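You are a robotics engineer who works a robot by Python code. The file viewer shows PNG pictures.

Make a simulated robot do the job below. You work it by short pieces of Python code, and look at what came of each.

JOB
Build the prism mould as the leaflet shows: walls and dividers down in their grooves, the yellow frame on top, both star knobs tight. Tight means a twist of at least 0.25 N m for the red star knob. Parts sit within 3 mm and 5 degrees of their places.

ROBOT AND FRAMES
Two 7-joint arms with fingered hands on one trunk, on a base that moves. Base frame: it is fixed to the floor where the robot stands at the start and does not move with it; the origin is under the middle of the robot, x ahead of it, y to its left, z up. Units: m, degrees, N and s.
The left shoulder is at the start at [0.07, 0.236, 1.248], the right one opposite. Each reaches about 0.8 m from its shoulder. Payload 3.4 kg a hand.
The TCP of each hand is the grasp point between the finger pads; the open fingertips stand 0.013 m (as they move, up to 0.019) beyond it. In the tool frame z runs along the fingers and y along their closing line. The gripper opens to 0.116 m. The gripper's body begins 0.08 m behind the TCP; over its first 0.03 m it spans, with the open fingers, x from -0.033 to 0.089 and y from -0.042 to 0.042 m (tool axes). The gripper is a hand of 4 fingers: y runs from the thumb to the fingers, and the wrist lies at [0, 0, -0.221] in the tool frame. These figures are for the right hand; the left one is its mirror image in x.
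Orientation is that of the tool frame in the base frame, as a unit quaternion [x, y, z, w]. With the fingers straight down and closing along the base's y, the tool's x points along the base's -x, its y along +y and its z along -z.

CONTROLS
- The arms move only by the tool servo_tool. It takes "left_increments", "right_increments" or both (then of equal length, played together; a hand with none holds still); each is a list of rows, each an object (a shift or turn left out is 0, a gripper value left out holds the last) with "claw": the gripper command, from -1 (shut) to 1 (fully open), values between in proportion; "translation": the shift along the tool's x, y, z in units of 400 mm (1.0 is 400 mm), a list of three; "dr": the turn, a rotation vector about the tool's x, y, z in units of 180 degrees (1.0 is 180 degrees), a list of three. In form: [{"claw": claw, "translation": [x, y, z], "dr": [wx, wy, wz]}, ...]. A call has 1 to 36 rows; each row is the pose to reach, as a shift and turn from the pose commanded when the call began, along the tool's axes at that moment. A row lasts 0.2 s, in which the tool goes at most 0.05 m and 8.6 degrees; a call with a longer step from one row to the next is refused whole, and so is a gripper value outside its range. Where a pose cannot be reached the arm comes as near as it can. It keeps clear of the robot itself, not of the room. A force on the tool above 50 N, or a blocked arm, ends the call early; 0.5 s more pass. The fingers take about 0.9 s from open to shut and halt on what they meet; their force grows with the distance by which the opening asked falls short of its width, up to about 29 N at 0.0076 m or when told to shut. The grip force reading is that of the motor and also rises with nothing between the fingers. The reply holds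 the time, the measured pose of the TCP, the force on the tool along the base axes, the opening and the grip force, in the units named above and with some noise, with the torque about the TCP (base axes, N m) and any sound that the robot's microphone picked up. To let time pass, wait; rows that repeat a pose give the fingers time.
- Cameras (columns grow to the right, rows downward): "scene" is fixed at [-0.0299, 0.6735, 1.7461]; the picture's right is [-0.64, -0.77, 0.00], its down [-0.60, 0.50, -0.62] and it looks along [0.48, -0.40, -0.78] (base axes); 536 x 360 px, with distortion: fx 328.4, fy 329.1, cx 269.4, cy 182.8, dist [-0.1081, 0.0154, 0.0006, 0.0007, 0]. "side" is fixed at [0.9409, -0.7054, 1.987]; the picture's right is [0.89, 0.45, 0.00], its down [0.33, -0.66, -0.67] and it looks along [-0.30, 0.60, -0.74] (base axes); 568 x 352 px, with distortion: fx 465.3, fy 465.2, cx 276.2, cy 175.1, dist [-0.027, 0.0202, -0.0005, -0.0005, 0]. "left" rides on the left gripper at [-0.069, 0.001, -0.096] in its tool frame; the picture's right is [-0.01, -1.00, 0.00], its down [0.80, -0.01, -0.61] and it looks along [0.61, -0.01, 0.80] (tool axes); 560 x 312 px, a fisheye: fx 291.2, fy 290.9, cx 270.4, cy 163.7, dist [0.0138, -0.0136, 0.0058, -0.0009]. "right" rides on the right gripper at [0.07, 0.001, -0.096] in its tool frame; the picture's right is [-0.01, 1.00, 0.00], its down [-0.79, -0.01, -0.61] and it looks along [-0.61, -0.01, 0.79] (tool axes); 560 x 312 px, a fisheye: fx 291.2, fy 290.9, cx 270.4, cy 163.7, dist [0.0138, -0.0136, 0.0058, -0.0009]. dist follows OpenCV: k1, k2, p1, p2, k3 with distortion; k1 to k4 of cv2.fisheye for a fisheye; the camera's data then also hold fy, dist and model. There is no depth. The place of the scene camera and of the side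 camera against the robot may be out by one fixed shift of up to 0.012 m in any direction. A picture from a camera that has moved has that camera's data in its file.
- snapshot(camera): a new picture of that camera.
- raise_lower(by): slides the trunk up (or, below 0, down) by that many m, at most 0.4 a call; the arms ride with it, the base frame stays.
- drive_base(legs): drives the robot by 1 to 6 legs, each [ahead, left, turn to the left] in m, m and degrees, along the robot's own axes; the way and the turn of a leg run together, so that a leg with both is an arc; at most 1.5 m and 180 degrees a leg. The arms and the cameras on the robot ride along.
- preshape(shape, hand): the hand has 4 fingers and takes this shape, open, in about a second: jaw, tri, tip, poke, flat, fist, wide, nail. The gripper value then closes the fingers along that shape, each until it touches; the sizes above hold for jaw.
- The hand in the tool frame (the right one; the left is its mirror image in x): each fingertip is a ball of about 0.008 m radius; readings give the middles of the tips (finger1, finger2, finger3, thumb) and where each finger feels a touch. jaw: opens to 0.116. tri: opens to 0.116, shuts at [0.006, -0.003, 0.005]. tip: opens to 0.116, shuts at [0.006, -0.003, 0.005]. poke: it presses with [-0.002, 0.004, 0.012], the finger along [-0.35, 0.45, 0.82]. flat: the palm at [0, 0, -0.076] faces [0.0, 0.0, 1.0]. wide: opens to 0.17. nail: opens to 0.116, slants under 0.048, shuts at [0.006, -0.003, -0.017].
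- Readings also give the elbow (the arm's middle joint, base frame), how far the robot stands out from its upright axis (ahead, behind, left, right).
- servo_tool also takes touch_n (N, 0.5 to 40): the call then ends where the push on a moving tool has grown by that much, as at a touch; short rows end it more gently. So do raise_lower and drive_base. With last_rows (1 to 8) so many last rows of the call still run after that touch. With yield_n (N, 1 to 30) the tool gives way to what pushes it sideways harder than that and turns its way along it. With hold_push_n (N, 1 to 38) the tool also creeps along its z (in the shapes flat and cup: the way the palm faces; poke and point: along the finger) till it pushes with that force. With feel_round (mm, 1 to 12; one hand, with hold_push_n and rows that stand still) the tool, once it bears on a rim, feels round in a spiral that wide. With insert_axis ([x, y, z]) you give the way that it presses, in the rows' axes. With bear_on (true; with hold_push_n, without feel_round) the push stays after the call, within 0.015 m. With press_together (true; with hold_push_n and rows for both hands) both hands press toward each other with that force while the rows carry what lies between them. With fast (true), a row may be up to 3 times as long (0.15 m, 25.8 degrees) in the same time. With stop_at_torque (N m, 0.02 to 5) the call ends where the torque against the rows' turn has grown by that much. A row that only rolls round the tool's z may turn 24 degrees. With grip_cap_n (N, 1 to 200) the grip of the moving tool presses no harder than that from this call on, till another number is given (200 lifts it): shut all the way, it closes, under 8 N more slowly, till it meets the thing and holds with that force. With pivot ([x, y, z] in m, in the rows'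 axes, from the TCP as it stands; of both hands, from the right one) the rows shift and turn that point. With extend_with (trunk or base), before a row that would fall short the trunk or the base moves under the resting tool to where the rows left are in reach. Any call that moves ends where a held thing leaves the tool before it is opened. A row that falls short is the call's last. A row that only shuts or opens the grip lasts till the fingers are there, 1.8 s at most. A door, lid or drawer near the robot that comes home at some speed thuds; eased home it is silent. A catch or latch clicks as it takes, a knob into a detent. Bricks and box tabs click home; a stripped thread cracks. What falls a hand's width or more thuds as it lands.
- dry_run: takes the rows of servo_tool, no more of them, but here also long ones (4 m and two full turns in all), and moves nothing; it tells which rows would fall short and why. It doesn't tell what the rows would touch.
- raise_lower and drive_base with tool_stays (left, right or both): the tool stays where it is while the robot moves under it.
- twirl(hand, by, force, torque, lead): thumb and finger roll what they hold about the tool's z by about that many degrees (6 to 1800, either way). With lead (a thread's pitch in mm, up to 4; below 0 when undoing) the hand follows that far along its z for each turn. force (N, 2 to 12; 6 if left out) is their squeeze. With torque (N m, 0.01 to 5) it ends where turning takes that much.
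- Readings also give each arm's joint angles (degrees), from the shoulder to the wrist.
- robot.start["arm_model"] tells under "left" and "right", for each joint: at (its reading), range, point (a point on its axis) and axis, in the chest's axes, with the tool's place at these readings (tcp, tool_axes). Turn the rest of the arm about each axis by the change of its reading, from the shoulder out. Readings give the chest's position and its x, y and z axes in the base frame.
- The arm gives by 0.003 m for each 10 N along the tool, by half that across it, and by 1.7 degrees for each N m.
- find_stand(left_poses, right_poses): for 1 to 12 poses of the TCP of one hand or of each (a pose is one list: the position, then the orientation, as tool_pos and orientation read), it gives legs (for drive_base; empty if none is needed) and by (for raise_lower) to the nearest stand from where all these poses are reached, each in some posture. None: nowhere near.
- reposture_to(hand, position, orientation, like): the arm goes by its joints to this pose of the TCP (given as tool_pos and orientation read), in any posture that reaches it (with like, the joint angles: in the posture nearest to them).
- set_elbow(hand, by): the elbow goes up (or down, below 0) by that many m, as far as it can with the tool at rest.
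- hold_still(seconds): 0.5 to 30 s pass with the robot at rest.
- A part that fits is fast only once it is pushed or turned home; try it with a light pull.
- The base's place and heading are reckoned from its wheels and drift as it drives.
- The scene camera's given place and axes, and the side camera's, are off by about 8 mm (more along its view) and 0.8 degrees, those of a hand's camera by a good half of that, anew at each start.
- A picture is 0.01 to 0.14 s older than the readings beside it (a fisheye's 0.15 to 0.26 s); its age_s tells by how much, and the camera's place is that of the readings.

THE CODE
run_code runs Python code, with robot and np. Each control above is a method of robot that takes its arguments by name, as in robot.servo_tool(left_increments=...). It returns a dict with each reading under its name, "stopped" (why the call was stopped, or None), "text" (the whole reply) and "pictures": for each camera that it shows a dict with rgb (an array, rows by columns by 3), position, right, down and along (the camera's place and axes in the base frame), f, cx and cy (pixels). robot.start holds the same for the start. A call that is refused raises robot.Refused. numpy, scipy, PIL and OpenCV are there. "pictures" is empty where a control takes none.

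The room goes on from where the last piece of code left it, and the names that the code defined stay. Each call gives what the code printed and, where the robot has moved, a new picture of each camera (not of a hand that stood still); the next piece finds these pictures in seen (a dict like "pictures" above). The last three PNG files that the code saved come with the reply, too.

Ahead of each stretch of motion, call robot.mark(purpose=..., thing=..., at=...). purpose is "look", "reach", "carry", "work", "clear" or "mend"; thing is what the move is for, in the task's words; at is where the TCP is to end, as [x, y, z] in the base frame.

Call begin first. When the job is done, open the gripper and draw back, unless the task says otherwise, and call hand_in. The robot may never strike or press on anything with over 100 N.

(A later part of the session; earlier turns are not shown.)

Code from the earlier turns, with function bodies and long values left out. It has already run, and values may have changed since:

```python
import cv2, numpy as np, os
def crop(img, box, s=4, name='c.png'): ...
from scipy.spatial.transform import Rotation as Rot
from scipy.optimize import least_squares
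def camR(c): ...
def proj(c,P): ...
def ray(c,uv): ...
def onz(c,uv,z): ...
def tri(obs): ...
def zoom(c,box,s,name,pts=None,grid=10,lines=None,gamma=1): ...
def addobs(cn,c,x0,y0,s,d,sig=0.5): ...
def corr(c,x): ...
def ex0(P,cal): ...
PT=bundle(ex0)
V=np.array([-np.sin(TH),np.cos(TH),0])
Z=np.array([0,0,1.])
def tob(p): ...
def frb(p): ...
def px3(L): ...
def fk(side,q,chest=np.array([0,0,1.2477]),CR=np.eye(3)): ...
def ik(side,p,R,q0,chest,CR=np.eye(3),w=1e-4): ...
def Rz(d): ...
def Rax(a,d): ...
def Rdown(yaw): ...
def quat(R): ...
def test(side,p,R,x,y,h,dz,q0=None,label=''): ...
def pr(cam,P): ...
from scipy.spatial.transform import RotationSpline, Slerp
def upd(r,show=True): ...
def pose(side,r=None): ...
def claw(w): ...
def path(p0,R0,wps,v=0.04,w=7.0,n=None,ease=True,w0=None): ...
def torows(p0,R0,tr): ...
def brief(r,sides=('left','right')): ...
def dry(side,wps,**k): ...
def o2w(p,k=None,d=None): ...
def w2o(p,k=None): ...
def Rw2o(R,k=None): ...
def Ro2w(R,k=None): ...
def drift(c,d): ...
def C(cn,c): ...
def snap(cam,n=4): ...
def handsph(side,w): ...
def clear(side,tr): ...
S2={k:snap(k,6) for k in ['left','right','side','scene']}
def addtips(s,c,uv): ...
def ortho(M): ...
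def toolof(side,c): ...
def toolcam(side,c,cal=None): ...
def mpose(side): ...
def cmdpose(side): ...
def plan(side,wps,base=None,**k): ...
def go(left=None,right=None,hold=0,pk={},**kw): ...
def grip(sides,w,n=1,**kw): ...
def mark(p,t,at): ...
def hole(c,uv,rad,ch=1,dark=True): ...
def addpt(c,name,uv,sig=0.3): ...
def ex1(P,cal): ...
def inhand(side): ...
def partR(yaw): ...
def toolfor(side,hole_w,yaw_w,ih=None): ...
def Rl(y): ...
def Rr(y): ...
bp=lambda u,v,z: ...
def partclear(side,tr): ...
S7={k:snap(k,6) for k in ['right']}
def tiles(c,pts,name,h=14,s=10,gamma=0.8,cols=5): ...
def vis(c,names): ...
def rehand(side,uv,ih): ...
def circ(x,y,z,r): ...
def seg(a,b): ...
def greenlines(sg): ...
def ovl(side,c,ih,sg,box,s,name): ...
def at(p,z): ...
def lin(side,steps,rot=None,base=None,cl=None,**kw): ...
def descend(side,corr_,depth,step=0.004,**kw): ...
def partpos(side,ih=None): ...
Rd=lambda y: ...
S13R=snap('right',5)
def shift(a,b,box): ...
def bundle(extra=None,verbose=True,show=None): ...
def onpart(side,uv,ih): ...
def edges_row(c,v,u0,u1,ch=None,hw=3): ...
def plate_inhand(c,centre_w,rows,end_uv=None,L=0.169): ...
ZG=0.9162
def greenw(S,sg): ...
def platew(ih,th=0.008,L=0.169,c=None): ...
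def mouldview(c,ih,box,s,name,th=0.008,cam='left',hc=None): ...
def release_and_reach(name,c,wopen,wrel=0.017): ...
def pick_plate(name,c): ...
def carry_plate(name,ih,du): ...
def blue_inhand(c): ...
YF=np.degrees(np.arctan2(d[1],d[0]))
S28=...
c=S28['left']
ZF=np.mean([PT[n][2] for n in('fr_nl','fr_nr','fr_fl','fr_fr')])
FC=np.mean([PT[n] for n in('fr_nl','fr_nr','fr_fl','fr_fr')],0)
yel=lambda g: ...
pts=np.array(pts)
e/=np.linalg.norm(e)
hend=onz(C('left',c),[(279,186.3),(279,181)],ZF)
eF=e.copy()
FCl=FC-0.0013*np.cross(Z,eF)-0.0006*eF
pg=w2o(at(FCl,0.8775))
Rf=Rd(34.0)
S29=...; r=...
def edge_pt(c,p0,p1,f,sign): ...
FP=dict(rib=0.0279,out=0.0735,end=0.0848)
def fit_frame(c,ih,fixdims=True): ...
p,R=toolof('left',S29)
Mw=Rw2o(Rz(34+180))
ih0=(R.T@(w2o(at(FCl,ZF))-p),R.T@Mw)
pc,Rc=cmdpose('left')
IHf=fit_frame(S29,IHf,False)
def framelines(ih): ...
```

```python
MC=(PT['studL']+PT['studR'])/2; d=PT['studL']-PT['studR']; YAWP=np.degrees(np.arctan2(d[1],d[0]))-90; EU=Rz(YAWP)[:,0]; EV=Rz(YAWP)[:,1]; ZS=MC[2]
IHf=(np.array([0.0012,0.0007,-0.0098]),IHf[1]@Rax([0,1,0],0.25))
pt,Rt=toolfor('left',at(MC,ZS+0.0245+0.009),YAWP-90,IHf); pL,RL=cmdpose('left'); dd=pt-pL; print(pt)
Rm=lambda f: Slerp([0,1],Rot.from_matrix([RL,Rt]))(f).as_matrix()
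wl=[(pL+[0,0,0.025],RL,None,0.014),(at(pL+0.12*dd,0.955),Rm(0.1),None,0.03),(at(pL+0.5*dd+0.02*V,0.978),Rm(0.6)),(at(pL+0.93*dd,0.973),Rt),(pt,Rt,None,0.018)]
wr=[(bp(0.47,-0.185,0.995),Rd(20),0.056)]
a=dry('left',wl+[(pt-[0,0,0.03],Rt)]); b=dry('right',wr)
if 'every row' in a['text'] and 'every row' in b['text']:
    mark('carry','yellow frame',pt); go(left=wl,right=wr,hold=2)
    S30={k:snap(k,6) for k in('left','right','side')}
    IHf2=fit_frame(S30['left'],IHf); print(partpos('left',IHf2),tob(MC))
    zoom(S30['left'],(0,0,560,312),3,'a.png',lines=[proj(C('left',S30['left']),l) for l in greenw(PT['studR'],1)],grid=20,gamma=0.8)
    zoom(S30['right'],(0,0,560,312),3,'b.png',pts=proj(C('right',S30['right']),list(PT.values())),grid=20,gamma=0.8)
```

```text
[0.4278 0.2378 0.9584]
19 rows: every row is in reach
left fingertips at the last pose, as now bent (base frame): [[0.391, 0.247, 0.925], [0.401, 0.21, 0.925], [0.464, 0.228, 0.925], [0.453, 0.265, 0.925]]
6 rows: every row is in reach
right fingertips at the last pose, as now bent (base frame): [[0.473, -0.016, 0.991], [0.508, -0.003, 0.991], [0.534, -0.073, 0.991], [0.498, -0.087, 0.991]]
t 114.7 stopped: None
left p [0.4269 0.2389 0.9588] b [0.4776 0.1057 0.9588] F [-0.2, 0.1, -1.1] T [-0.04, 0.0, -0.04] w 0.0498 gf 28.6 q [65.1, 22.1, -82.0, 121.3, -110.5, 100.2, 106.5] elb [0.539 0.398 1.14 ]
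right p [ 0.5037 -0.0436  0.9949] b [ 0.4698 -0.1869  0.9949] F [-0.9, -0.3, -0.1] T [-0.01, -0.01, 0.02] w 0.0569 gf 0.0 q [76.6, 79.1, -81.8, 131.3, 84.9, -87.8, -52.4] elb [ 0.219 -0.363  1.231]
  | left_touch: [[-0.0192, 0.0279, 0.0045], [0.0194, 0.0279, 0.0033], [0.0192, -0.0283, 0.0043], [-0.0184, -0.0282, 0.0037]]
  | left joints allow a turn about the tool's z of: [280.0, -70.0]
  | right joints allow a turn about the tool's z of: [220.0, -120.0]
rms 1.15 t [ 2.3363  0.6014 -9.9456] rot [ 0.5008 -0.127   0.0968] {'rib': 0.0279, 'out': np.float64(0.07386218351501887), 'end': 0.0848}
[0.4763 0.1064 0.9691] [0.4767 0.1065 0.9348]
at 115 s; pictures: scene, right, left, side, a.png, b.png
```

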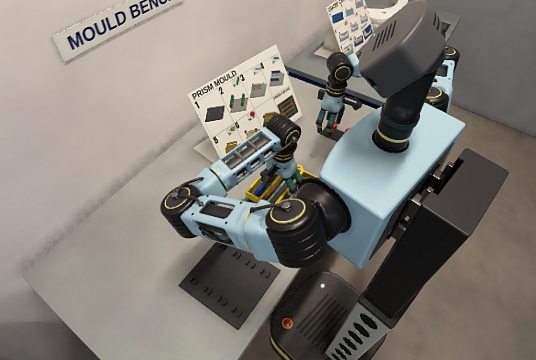

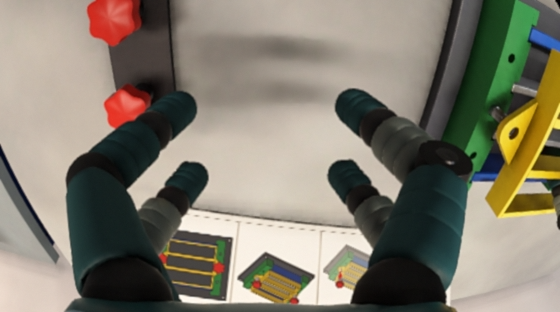

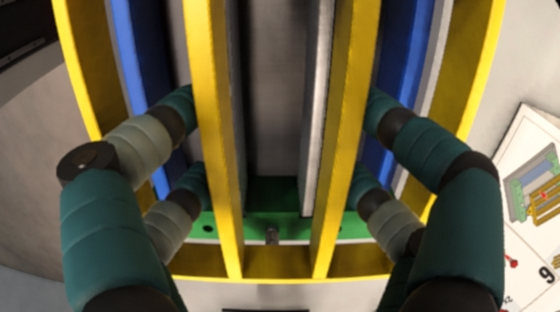

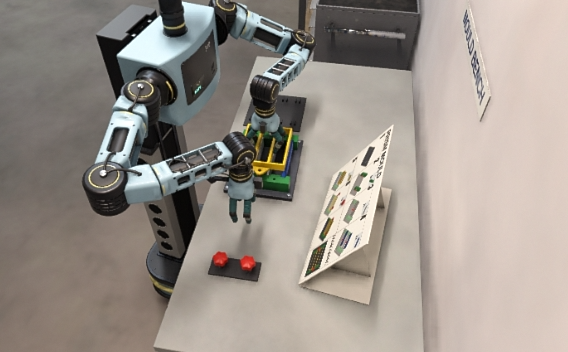

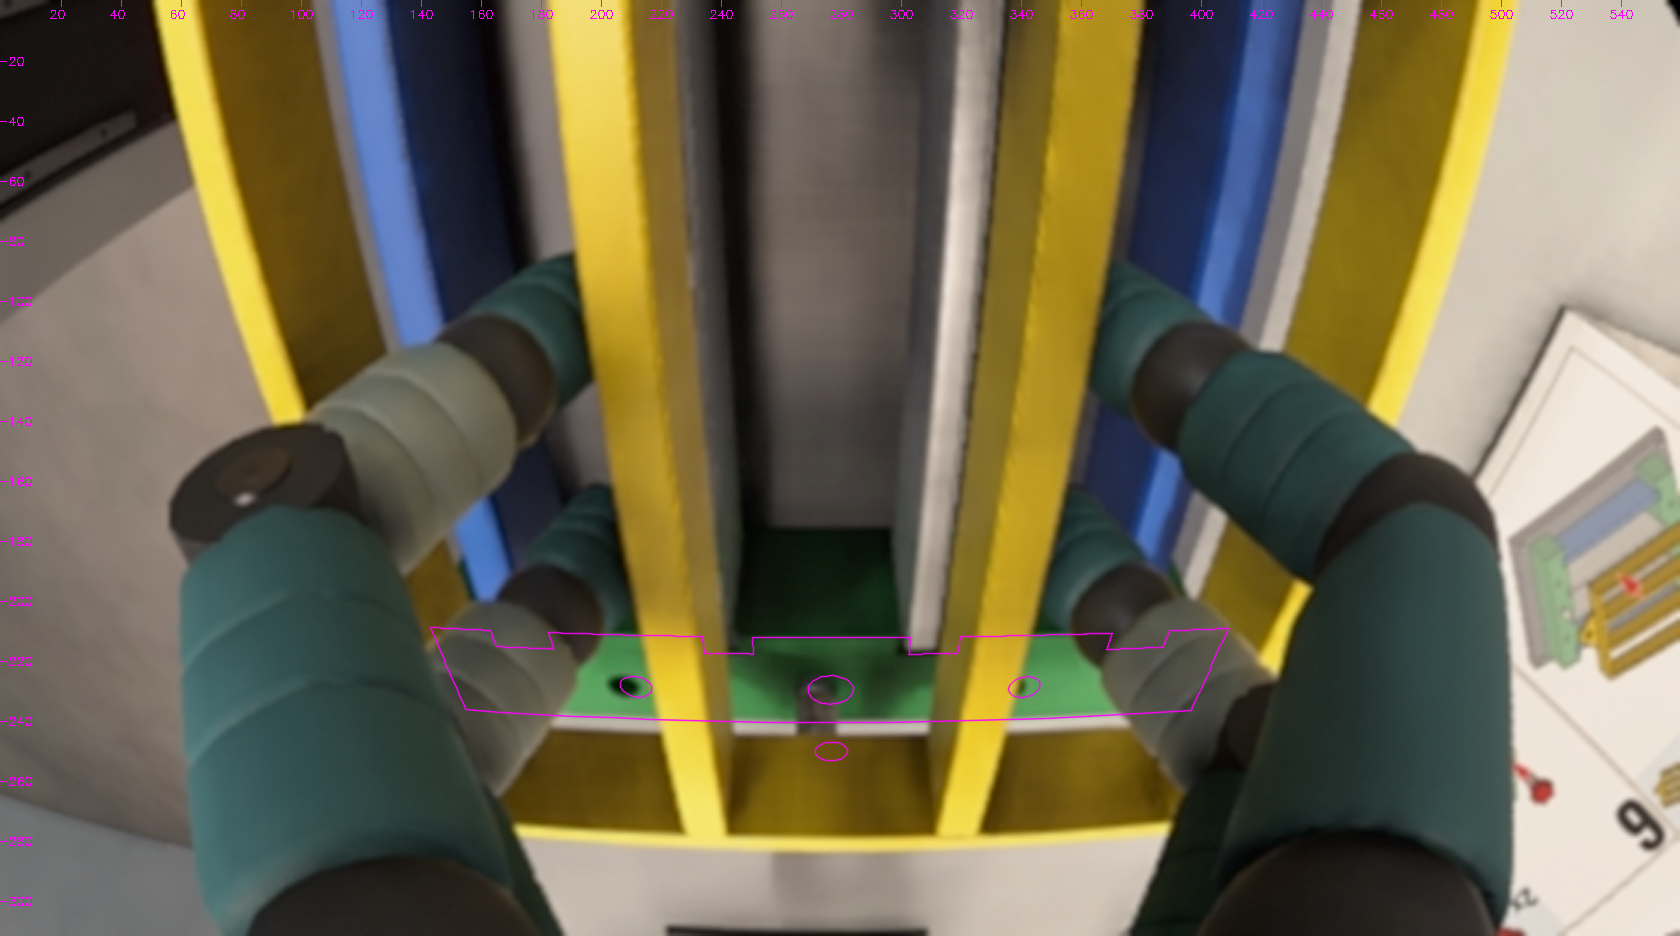

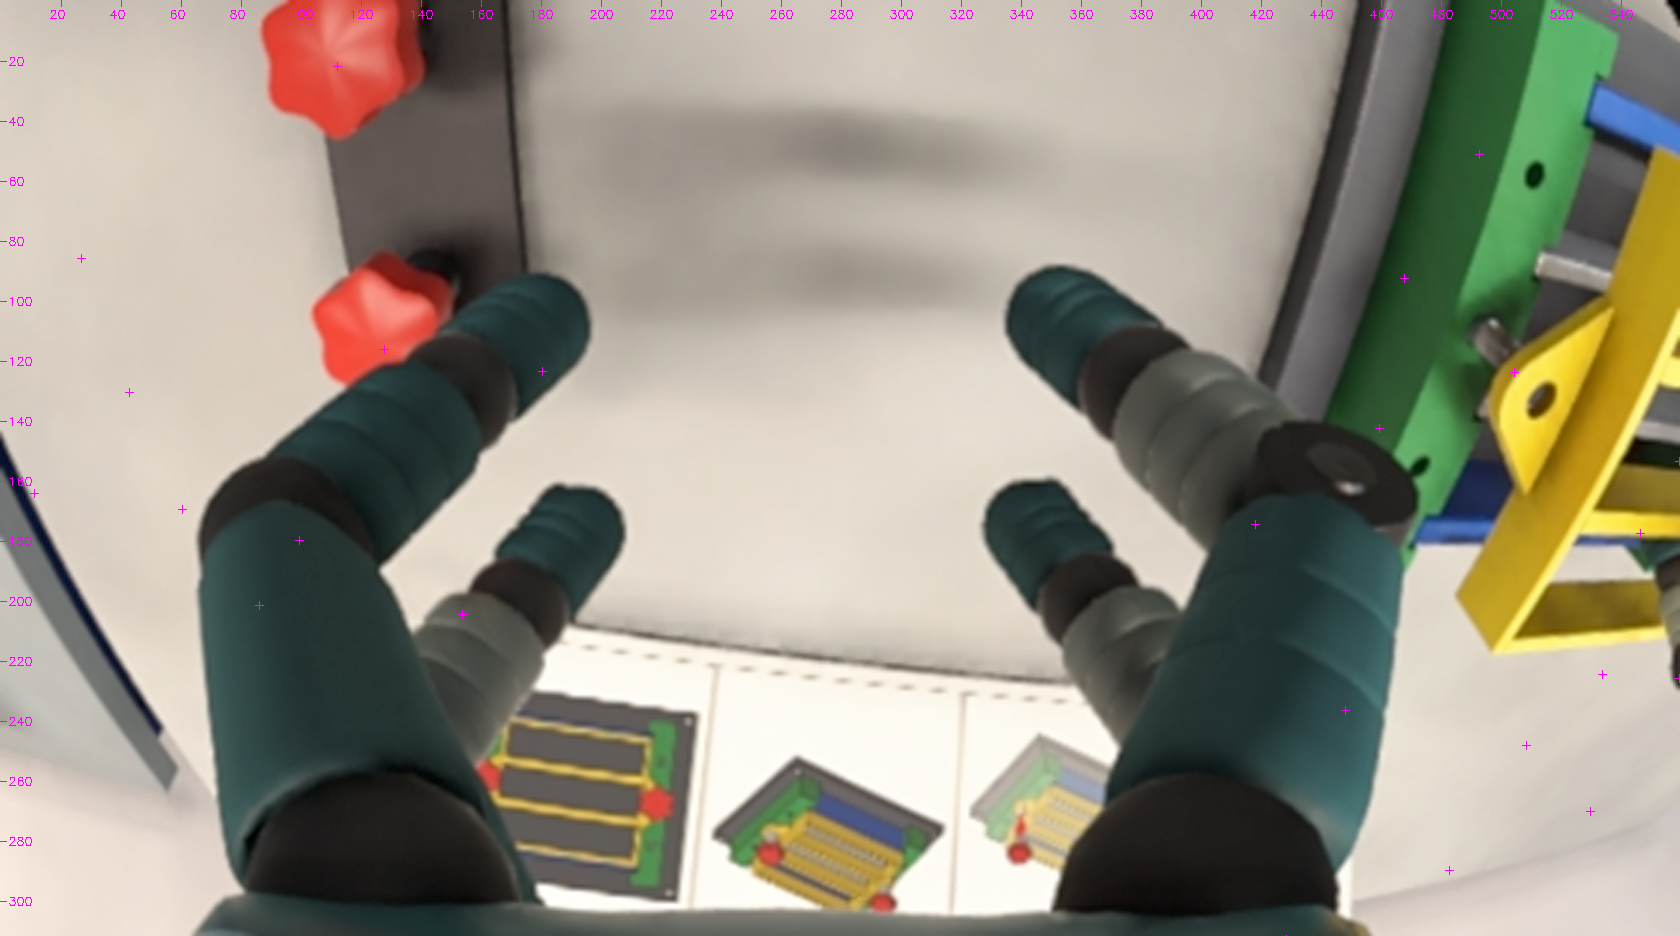

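```python
c=S30['left']; tc=toolcam('left',c); t,M=IHf2
def onframe(uv,dz):
    r=ray(tc,uv); n=M[:,2]; h=tc['position']+r*(((t+n*dz-tc['position'])@n)/(r@n))[:,None]; return (h-t)@M
dzg=-(0.9691-ZG)
gray=lambda g:g.mean(-1); bl=lambda g:g[...,2]-0.5*(g[...,0]+g[...,1]); grn=lambda g:g[...,1]-0.5*(g[...,0]+g[...,2])
lum=lambda g:g[...,2]
# outer top edges of the blue walls, both edges of the far divider, the plate edge
for nm,f,sg,L,dz in (('blueL out',bl,1,[(10,112),(40,116.5),(70,123),(100,130),(185,154)],dzg),('blueR out',bl,-1,[(10,432),(40,427.5),(70,421.5),(100,414),(175,390)],dzg),
                  ('plate R',gray,1,[(10,442),(40,438),(70,432),(100,425)],dzg-0.04),('div R',gray,-1,[(10,332),(40,330),(70,328),(100,325),(150,320),(200,314)],dzg)):
    P=[edge_pt(c,(u-4,v),(u+4,v),f,sg) for v,u in L]; h=onframe(P,dz); k=np.polyfit(h[:,0],h[:,1],1)
    print(nm,np.round(np.array(P)[:,0],1),'y at 0',round(k[1]*1000,2),'slope deg',round(np.degrees(k[0]),2),'res',(np.polyval(k,h[:,0])-h[:,1]).round(4)*1000)
q,ax=hole(c,(207.5,228.3),4); print(q,ax,onframe([q],dzg)*1000)
a=edge_pt(c,(262,241.5),(270,241.5),gray,-1); b=edge_pt(c,(274,241.5),(283,241.5),gray,1); print(a,b,onframe([(a+b)/2],dzg+0.011)*1000)
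for v0,sg,f in((210,1,grn),(239,-1,grn)):
    P=[edge_pt(c,(u,v0-4),(u,v0+3),f,sg) for u in(200,210,255,290,345,352)]; print(np.round(P,1)[:,1],(onframe(P,dzg)*1000).round(1).T[:2])
zoom(S30['right'],(465,40,545,170),9,'a.png',gamma=0.7);
cr_=C('right',S30['right']); 
e,ax=hole(S30['right'],(513.3,133),5.2,ch=0); print(e,ax)
hs=[hole(S30['right'],uv,3.5)[0] for uv in((511,58),(473,155.5))]; print(hs)
print('pins',tob(onz(cr_,hs,ZG)),'ear',[tob(onz(cr_,[e],z)) for z in(0.948,0.949,0.950)])
```

```text
blueL out [111.3 116.5 122.5 129.4 153.9] y at 0 -81.83 slope deg -0.13 res [ 0. -0. -0.  0.  0.]
blueR out [432.9 427.9 422.  415.  387.1] y at 0 74.17 slope deg -2.5 res [ 1.   0.2 -0.6 -1.4  0.8]
plate R [442.5 437.2 430.8 423.5] y at 0 105.8 slope deg -0.03 res [-0.  0.  0. -0.]
div R [333.5 331.3 328.6 323.3 319.9 313.2] y at 0 24.66 slope deg -0.27 res [-0.2 -0.2 -0.2  1.  -0.2 -0.2]
[207.4462 228.2313] [6.502  9.5548] [[ 99.3177 -50.9492 -52.9   ]]
[264.9686 241.5   ] [278.4246 241.5   ] [[ 99.3946  -2.9541 -41.9   ]]
[211.7 211.  211.6 211.8 210.9 210.7] [[ 81.2  80.1  79.9  80.   79.7  79.7]
 [-53.5 -46.1 -14.5   9.6  48.3  53.4]]
[238.2 238.3 239.5 239.6 238.7 238.4] [[112.1 111.7 111.6 111.6 112.  111.9]
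 [-59.  -50.9 -15.8  11.   54.2  59.9]]
[513.4571 132.7328] [ 7.827  12.5407]
[array([511.0388,  57.9573]), array([473.0352, 154.8428])]
pins [[0.4254 0.0069 0.9162]
 [0.5212 0.0067 0.9162]] ear [array([[0.4766, 0.0074, 0.948 ]]), array([[0.4761, 0.0061, 0.949 ]]), array([[0.4755, 0.0048, 0.95  ]])]
at 115 s; pictures: a.png
```

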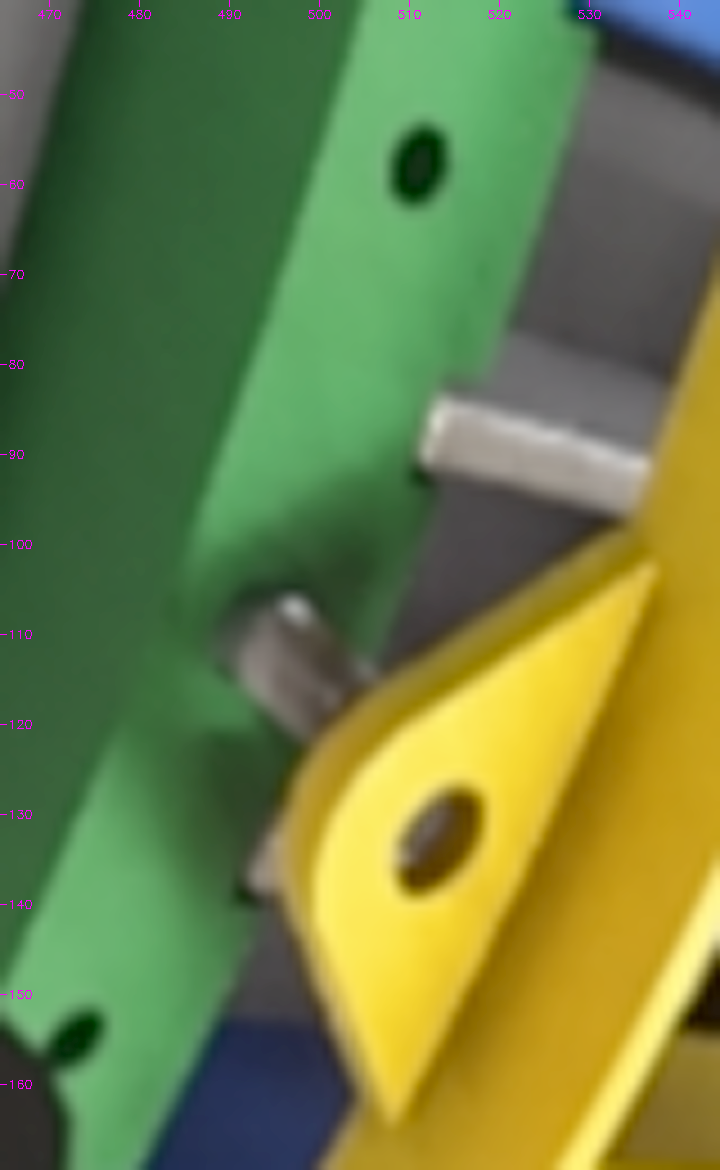

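```python
mark('carry','yellow frame down over the studs',pt-[0,0,0.028])
cv_=frb([-0.0029,0.0004,0])
r=lin('left',[cv_*0.7-Z*0.0015,cv_-Z*0.003]+[cv_-Z*(0.003+0.003*i) for i in range(1,11)],touch_n=5); print(partpos('left',IHf2))
```

```text
t 117.7 stopped: stopped in row 12 (left hand): the force on the tool changed by as much as was asked; the commanded pose now lies on the row's line, as far along as the tool got
left p [0.4235 0.2372 0.9327] b [0.4739 0.1051 0.9327] F [0.2, -0.5, -0.5] T [-0.07, -0.02, 0.0] w 0.0498 gf 29.7 q [62.8, 22.6, -85.1, 120.3, -114.4, 97.3, 105.8] elb [0.536 0.404 1.126]
  | left_touch: [[-0.0192, 0.0284, 0.0039], [0.019, 0.0278, 0.0043], [0.0189, -0.0277, 0.0036], [-0.0192, -0.0283, 0.0042]]
  | left joints allow a turn about the tool's z of: [280.0, -80.0]
  | stopped in row 12 (left hand): the force on the tool changed by as much as was asked; the commanded pose now lies on the row's line, as far along as the tool got
[0.4736 0.1062 0.9436]
at 118 s; pictures: scene, left, side
```

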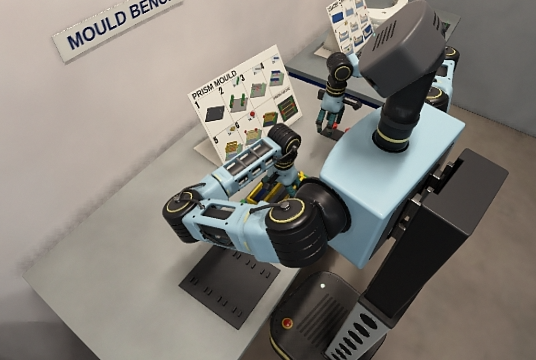

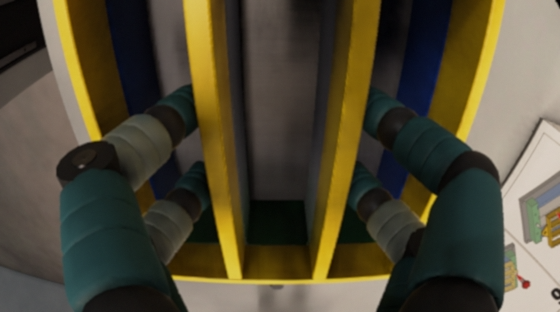

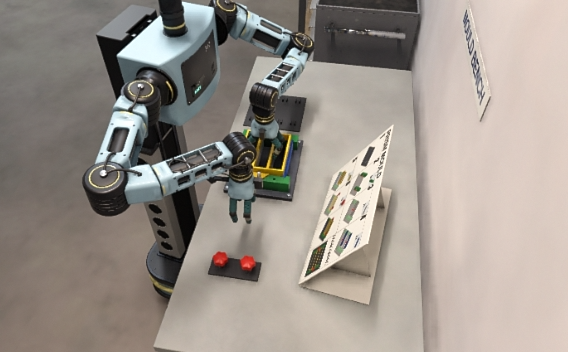

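```python
S31={k:snap(k,6) for k in('left','right','side')}
zoom(S31['right'],(440,20,560,210),6,'a.png',gamma=0.7)
zoom(S31['side'],(225,120,310,205),12,'b.png',gamma=0.8)
fit_frame(S31['left'],IHf2)
e,ax=hole(S31['right'],(511,58),3.5); print(e)
```

```text
rms 0.76 t [  1.6521   0.5169 -10.1432] rot [ 0.5035 -0.5187  0.1246] {'rib': 0.0279, 'out': np.float64(0.07386218351501887), 'end': 0.0848}
[510.6738  57.8338]
at 118 s; pictures: a.png, b.png
```

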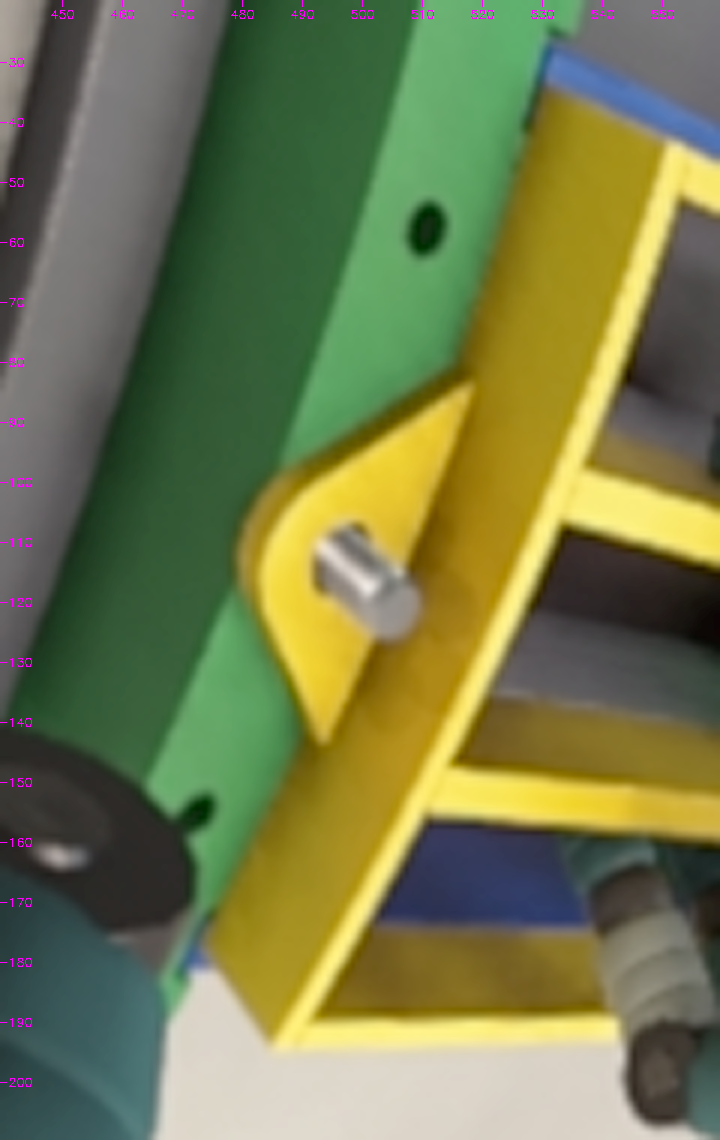

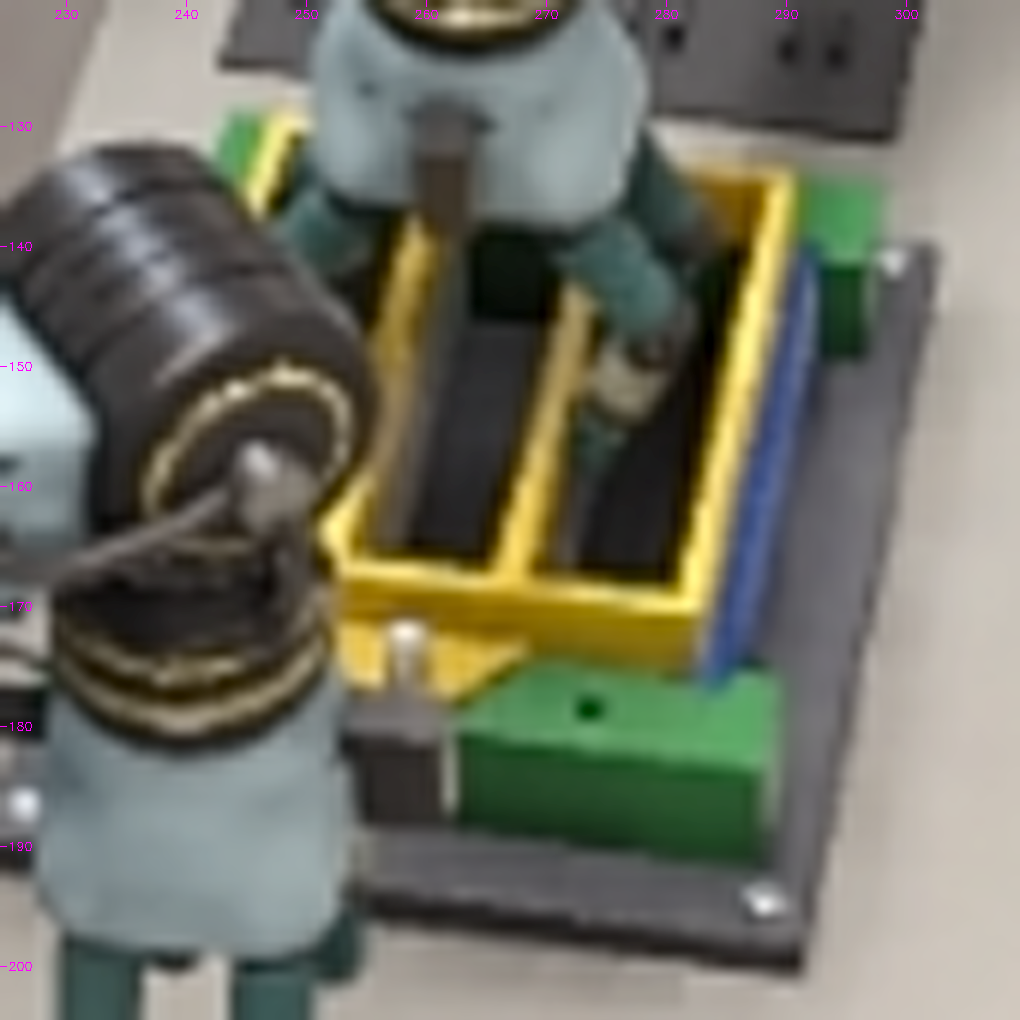

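```python
addpt(S31['right'],'studR',(505.4,122.6),0.4)
addpt(S30['right'],'kn_n',(112.3,17.7),1.0); addpt(S30['right'],'kn_f',(124.5,111.5),1.0)
bundle(ex1,show=('stud','kn'))
KF=PT['kn_f'].copy(); KN=PT['kn_n'].copy()
pL,RL=cmdpose('left')
mark('clear','yellow frame',pL+[0,0,0.06]); grip(['left'],0.068)
wl=[(pL+[0,0,0.05],RL,0.068,0.022),(bp(0.53,0.26,1.015),Rd(100),0.08),(bp(0.585,0.42,1.02),Rd(88),0.09)]
wr=[(w2o(at(KF,0.945)),Rd(25),0.056)]
a=dry('left',wl); b=dry('right',wr+[(w2o(at(KF,0.90)),Rd(25))])
if 'every row' in a['text'] and 'every row' in b['text']:
    mark('reach','red star knob',wr[-1][0]); go(left=wl,right=wr,hold=1)
    S32={k:snap(k,6) for k in('left','right','side')}
    zoom(S32['left'],(130,150,430,312),5,'a.png',pts=proj(C('left',S32['left']),[PT['studL'],PT['studR']]),grid=20,gamma=0.8)
    zoom(S32['right'],(130,0,430,230),5,'b.png',pts=proj(C('right',S32['right']),[KF,KN]),grid=20,gamma=0.7)
```

```text
scene [ 5.6747 -9.6523 14.281 ] [-0.0023 -0.3134 -0.5256]
side [-1.8498  5.9422 -1.9628] [0.5159 0.0702 0.3435]
left [-3.1974  1.319   4.5462] [-0.5192 -0.3039  0.4035]
right [ 1.4702  3.5874 -6.843 ] [-0.2598  0.023   0.2124]
drift 1 [1.492  2.6266] 0.1561050597184681
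drift 2 [1.3605 3.3956] 0.3058018756179592
drift 3 [-0.734   3.2248] 0.6458667487104001
studR [0.4764 0.0073 0.9351] [('si', 0.4), ('ri', 0.2), ('sc', 0.5), ('ri', 0.1), ('ri', 0.1), ('ri', 0.3), ('ri', 0.3), ('ri', 0.1)]
studRb [0.4768 0.0069 0.8752] [('si', 0.1), ('ri', 0.2), ('ri', 0.1)]
studL [0.4772 0.2056 0.9345] [('si', 0.4), ('ri', 0.6), ('le', 0.5), ('le', 0.4), ('le', 0.2)]
studLb [0.4776 0.2055 0.8772] [('si', 0.4), ('ri', 0.2)]
kn_n [ 0.4275 -0.2939  0.9065] [('si', 0.3), ('sc', 0.4), ('ri', 0.7), ('ri', 0.6), ('ri', 0.3), ('ri', 0.3), ('ri', 0.7)]
kn_f [ 0.5033 -0.2946  0.9066] [('si', 0.5), ('sc', 0.5), ('ri', 0.2), ('ri', 0.3), ('ri', 0.3), ('ri', 1.0), ('ri', 0.6), ('ri', 0.7), ('ri', 2.0)]
t 118.9 stopped: None
left p [0.4237 0.2371 0.9323] b [0.4741 0.1049 0.9323] F [-0.7, -0.4, 0.2] T [0.01, 0.01, 0.0] w 0.0673 gf 0.1 q [62.8, 22.5, -85.2, 120.1, -114.4, 97.3, 105.7] elb [0.534 0.4   1.129]
  | left joints allow a turn about the tool's z of: [280.0, -80.0]
left tips [[-0.0192, 0.0413, 0.0054], [0.0191, 0.0417, 0.0041], [0.0193, -0.0425, 0.0039], [-0.0188, -0.0427, 0.004]]
14 rows: every row is in reach
left fingertips at the last pose, as now bent (base frame): [[0.403, 0.588, 1.015], [0.401, 0.55, 1.016], [0.485, 0.547, 1.016], [0.487, 0.584, 1.016]]
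7 rows: every row is in reach
right fingertips at the last pose, as now bent (base frame): [[0.531, -0.117, 0.896], [0.565, -0.1, 0.895], [0.595, -0.167, 0.896], [0.561, -0.182, 0.896]]
t 122.9 stopped: None
left p [0.4443 0.5695 1.0199] b [0.5896 0.4173 1.0199] F [-0.5, -0.6, 0.8] T [-0.01, 0.04, 0.01] w 0.0892 gf 0.0 q [67.9, 89.3, -68.8, 128.7, -90.6, 89.4, 31.5] elb [0.374 0.634 1.245]
right p [ 0.5634 -0.1421  0.9443] b [ 0.4985 -0.2984  0.9443] F [-0.3, -0.1, -0.2] T [0.0, 0.01, 0.02] w 0.0566 gf 0.0 q [71.0, 81.6, -83.6, 110.6, 83.0, -79.3, -79.5] elb [ 0.204 -0.365  1.227]
  | left joints allow a turn about the tool's z of: [200.0, -140.0]
  | right joints allow a turn about the tool's z of: [250.0, -90.0]
at 123 s; pictures: scene, right, left, side, a.png, b.png
```

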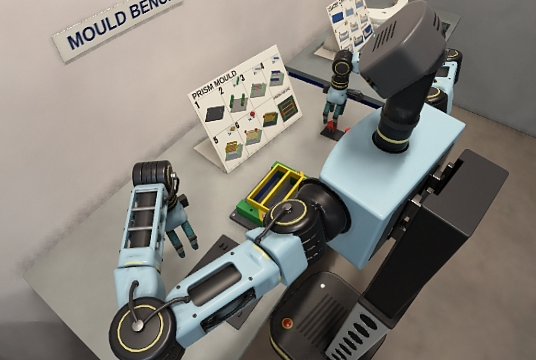

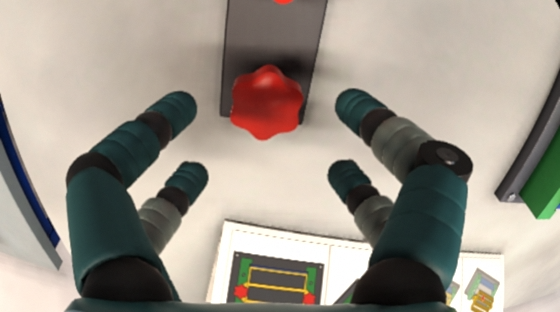

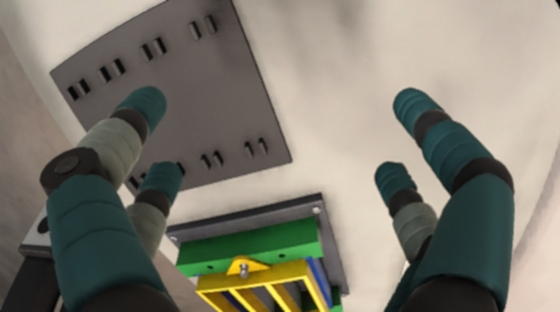

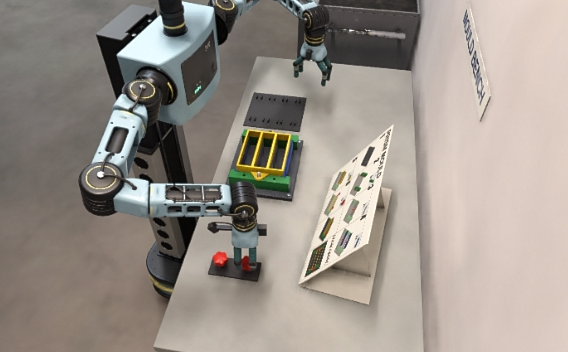

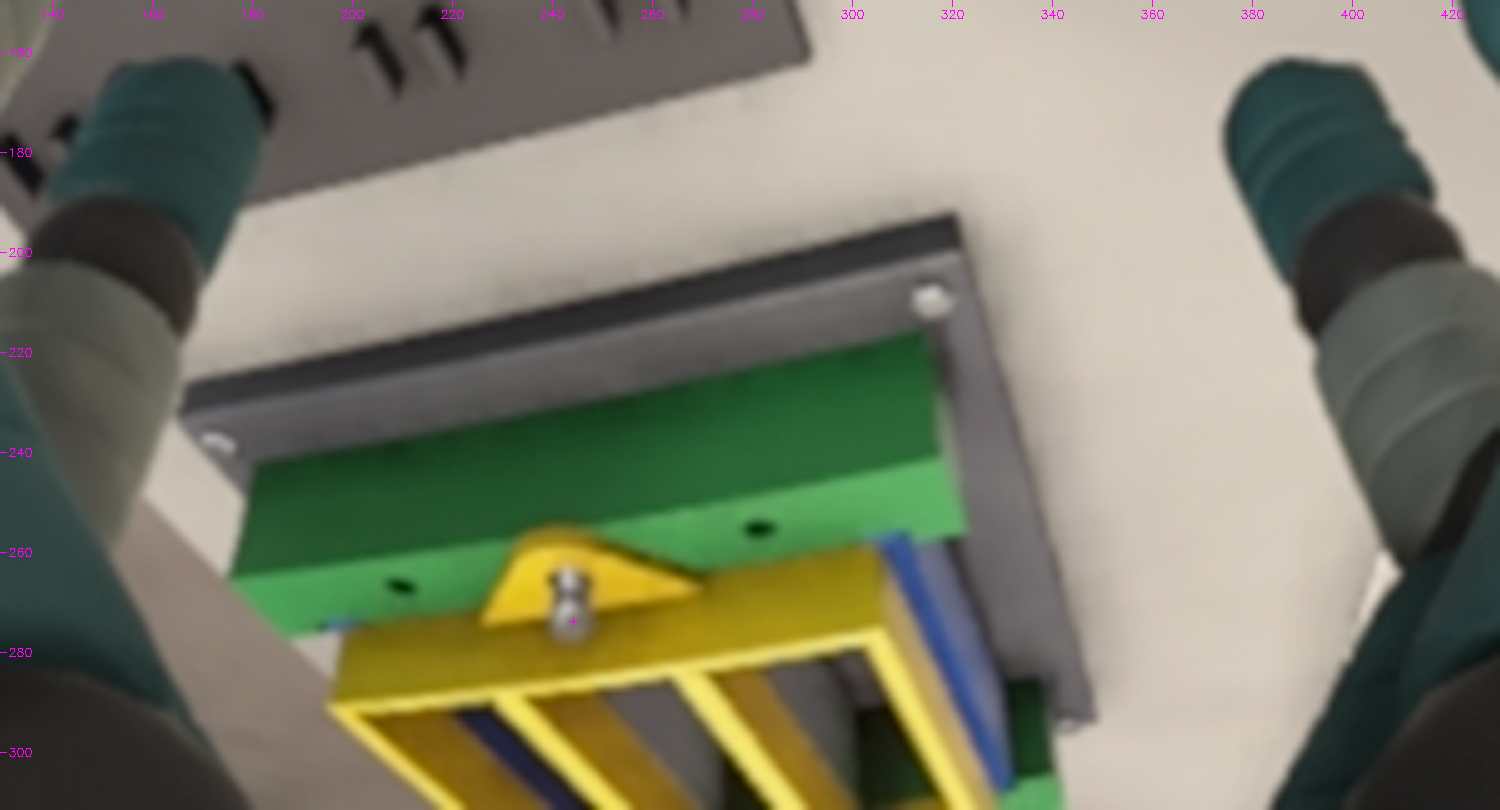

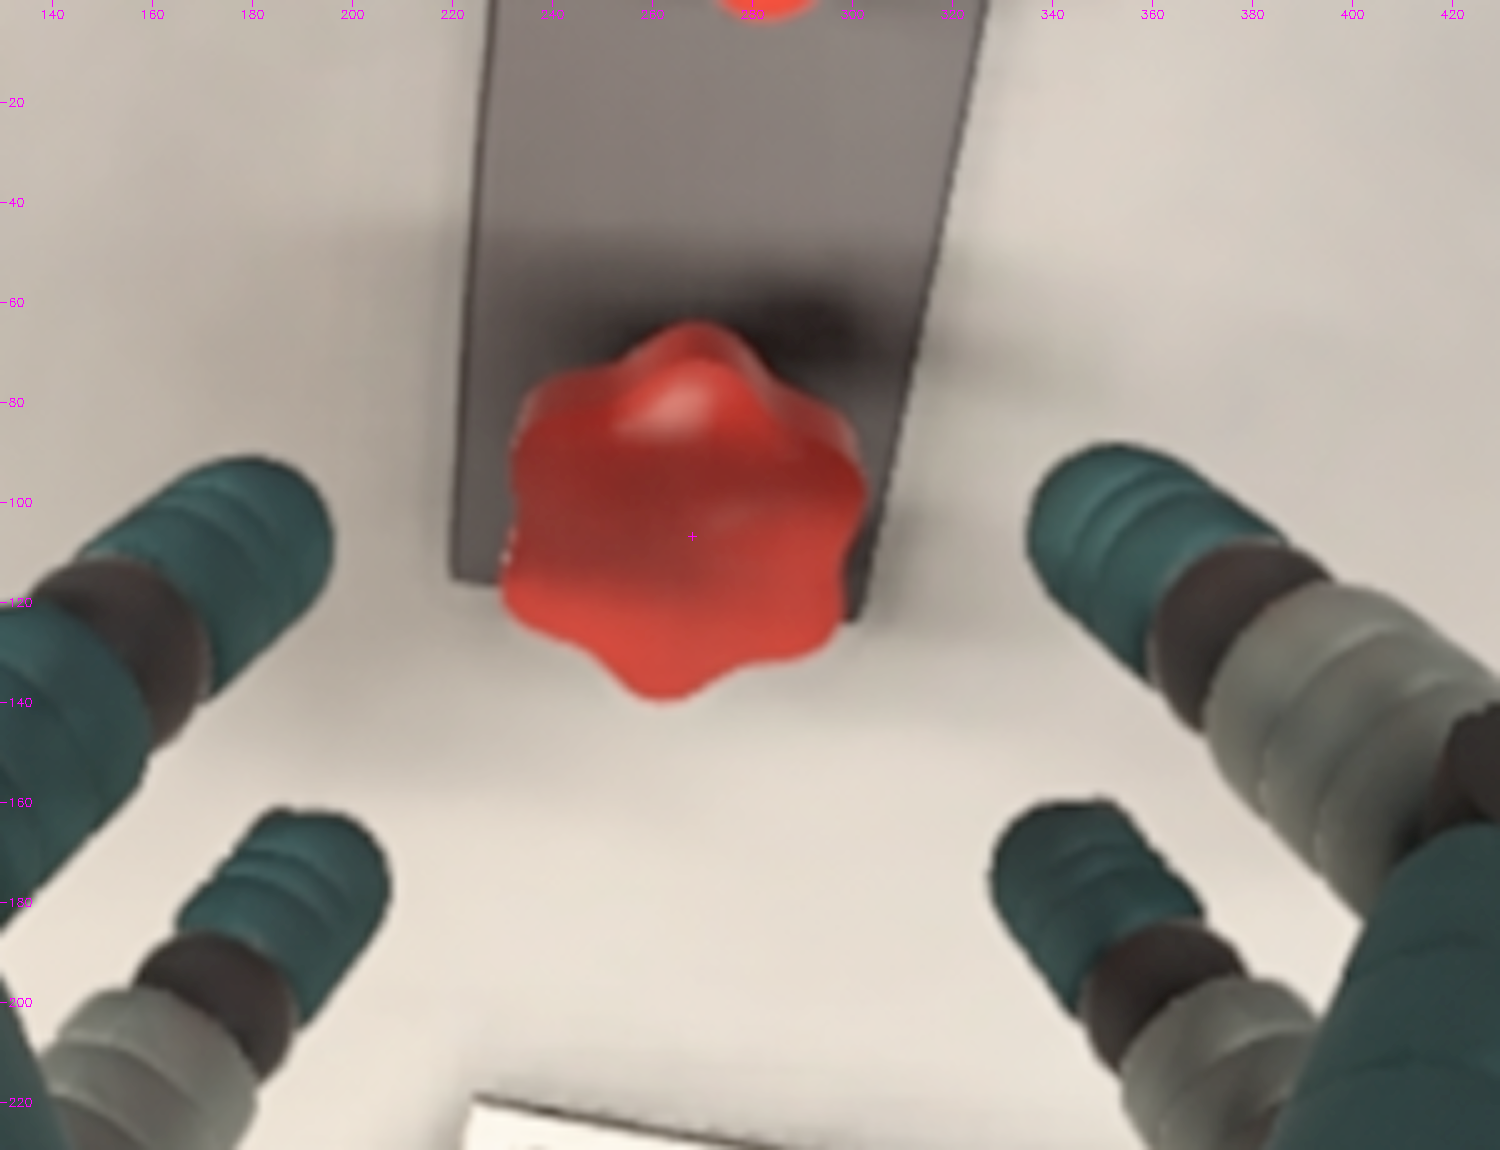

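```python
from scipy.ndimage import map_coordinates,gaussian_filter1d
def red_outline(c,uv,rad,n=72):
    g=c['rgb'].astype(np.float32); red=(g[...,0]-0.5*(g[...,1]+g[...,2]))/(g.sum(-1)+60); teal=(g[...,1]-g[...,0])/(g.sum(-1)+30)
    out=[]
    for a in np.linspace(0,2*np.pi,n,endpoint=False):
        rr=np.arange(rad*0.5,rad*1.5,0.1); X=uv[0]+rr*np.cos(a); Y=uv[1]+rr*np.sin(a)
        I=map_coordinates(red,[Y,X],order=1,mode='nearest'); G=gaussian_filter1d(I,6,order=1); k=G.argmin()
        k2=min(k+35,len(rr)-1); T=map_coordinates(teal,[Y[k2:k2+1],X[k2:k2+1]],order=1,mode='nearest')[0]
        if T<0.035 and I[k2]<0.1 and I[max(k-25,0)]>0.13 and 2<X[k2]<557 and 2<Y[k2]<309: out.append((X[k],Y[k]))
    return np.array(out)
def sil(o,r,cx,cy,z0,z1,r0,a,ph):
    zs=np.linspace(z0,z1,7); P=o[None,None]+r[:,None]*((zs[None]-o[2])/r[:,2:3])[:,:,None]
    dx=P[...,0]-cx; dy=P[...,1]-cy; return (np.hypot(dx,dy)-r0-a*np.cos(6*(np.arctan2(dy,dx)-ph))).min(1)
views=[S32['right'],S30['right'],S13R,S2['right'],S7['right']]; D=[]
for c in views:
    cc_=C('right',c); uv=proj(cc_,KF-[0,0,0.007])[0]; rad=0.02/np.linalg.norm(KF-cc_['position'])*291
    o=red_outline(c,uv,rad); D.append((cc_['position'],ray(cc_,o))); print(len(o))
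best=None
for ph0 in(0,0.35,0.7):
    def res(x): return np.concatenate([sil(o+x[7+3*i:10+3*i],r,*x[:7])/0.0003 for i,(o,r) in enumerate(D)]+[x[7:]/0.0008])
    s=least_squares(res,np.r_[KF[0],KF[1],0.892,0.904,0.0185,0.0015,ph0,np.zeros(15)],loss='soft_l1',x_scale=0.001)
    if best is None or s.cost<best.cost: best=s
x=best.x; print(x[:6],np.degrees(x[6])%60,x[7:].reshape(-1,3)*1000,best.cost,tob([x[0],x[1],0]))
KS=dict(z0=x[2],z1=x[3],r0=x[4],a=abs(x[5])); KPH=(np.degrees(x[6])+(30 if x[5]<0 else 0))%60; KXY=np.array([x[0],x[1],0])-x[7:10]*[1,1,0]; print(KS,KPH,tob(KXY))
zoom(S7['right'],(480,30,560,175),8,'a.png',gamma=0.6);
```

```text
71
54
46
72
66
[ 0.5652 -0.1375  0.898   0.9113  0.0181 -0.0014] 46.8010801047943 [[ 0.6523  1.8304 -2.1933]
 [ 0.0197 -0.7929  0.9031]
 [ 1.7418 -1.3251 -0.5824]
 [-0.7667  3.3394 -0.1615]
 [-1.4334 -0.2785  3.6951]] 431.97772990383874 [ 0.5016 -0.2945  0.    ]
{'z0': np.float64(0.897993569545952), 'z1': np.float64(0.9113286978610232), 'r0': np.float64(0.018093465489605807), 'a': np.float64(0.0014293689447946337)} 16.801080104794295 [ 0.5005 -0.2961  0.    ]
at 123 s; pictures: a.png
```

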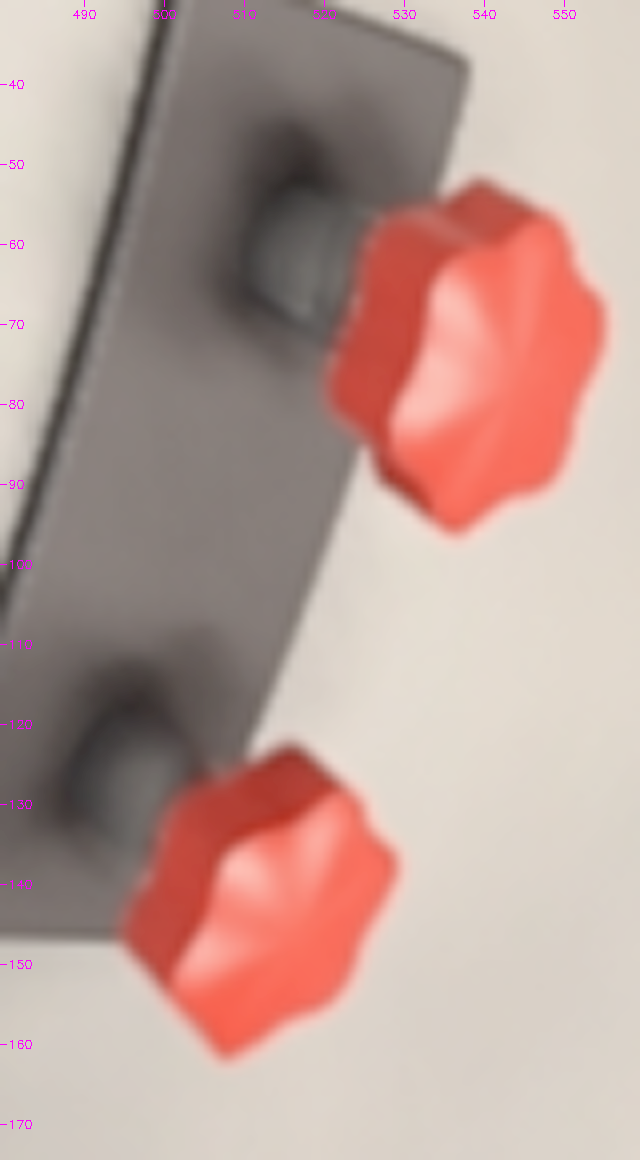

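```python
def fit_knob(c,guess,z1,ph=None,th=0.013,cam='right',free_z=False,r0=0.0185):
    cc_=C(cam,c); uv=proj(cc_,at(guess,z1-0.005))[0]; rad=0.02/np.linalg.norm(at(guess,z1)-cc_['position'])*291
    o=red_outline(c,uv,rad); r=ray(cc_,o); best=None
    for ph0 in([np.radians(ph)] if ph is not None else(0,0.35,0.7)):
        if free_z: f=lambda x:sil(cc_['position'],r,x[0],x[1],x[2]-th,x[2],r0,0.0015,x[3])/0.0003; x0=[guess[0],guess[1],z1,ph0]
        else: f=lambda x:sil(cc_['position'],r,x[0],x[1],z1-th,z1,x[2],0.0015,x[3])/0.0003; x0=[guess[0],guess[1],r0,ph0]
        s=least_squares(f,x0,loss='soft_l1',x_scale=0.001)
        if best is None or s.cost<best.cost: best=s
    x=best.x; print('n',len(o),'centre',tob([x[0],x[1],0])[:2],'z' if free_z else 'r0',round(x[2],5),'phase',round(np.degrees(x[3])%60,1),'rms',np.sqrt(np.mean(best.fun**2)).round(2))
    return np.array([x[0],x[1],x[2] if free_z else z1]),np.degrees(x[3])%60
for c in views: fit_knob(c,KF,0.908)
K1,ph=fit_knob(S32['right'],KF,0.908)
pg=w2o(at(K1,0.9055)); Rk=Rd(ph+30)
mark('reach','red star knob',pg)
r=go(right=[(pg+[0,0,0.018],Rk,0.052,0.012),(pg,Rk,0.052,0.008)],hold=1)
S33=snap('right',5)
fit_knob(S33,K1,0.908); print(tob(o2w(toolof('right',S33)[0])))
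zoom(S33,(130,40,430,270),5,'a.png',grid=20,gamma=0.7);
```

```text
n 70 centre [ 0.503  -0.2958] r0 0.01899 phase 16.9 rms 1.23
n 51 centre [ 0.5029 -0.2949] r0 0.01837 phase 19.1 rms 9.65
n 45 centre [ 0.5027 -0.2943] r0 0.01857 phase 16.8 rms 1.41
n 72 centre [ 0.5025 -0.2955] r0 0.0186 phase 16.4 rms 1.36
n 65 centre [ 0.5032 -0.2941] r0 0.01808 phase 16.2 rms 1.55
n 70 centre [ 0.503  -0.2958] r0 0.01899 phase 16.9 rms 1.23
t 124.8 stopped: None
right p [ 0.5626 -0.1421  0.9045] b [ 0.4978 -0.2982  0.9045] F [-0.2, 0.3, 0.0] T [0.0, -0.03, -0.02] w 0.0526 gf 0.1 q [66.5, 79.4, -85.5, 107.8, 79.9, -73.8, -101.5] elb [ 0.212 -0.36   1.216]
  | right joints allow a turn about the tool's z of: [270.0, -70.0]
n 63 centre [ 0.5022 -0.2964] r0 0.01864 phase 16.9 rms 1.0
[ 0.5031 -0.2964  0.904 ]
at 125 s; pictures: scene, right, side, a.png
```

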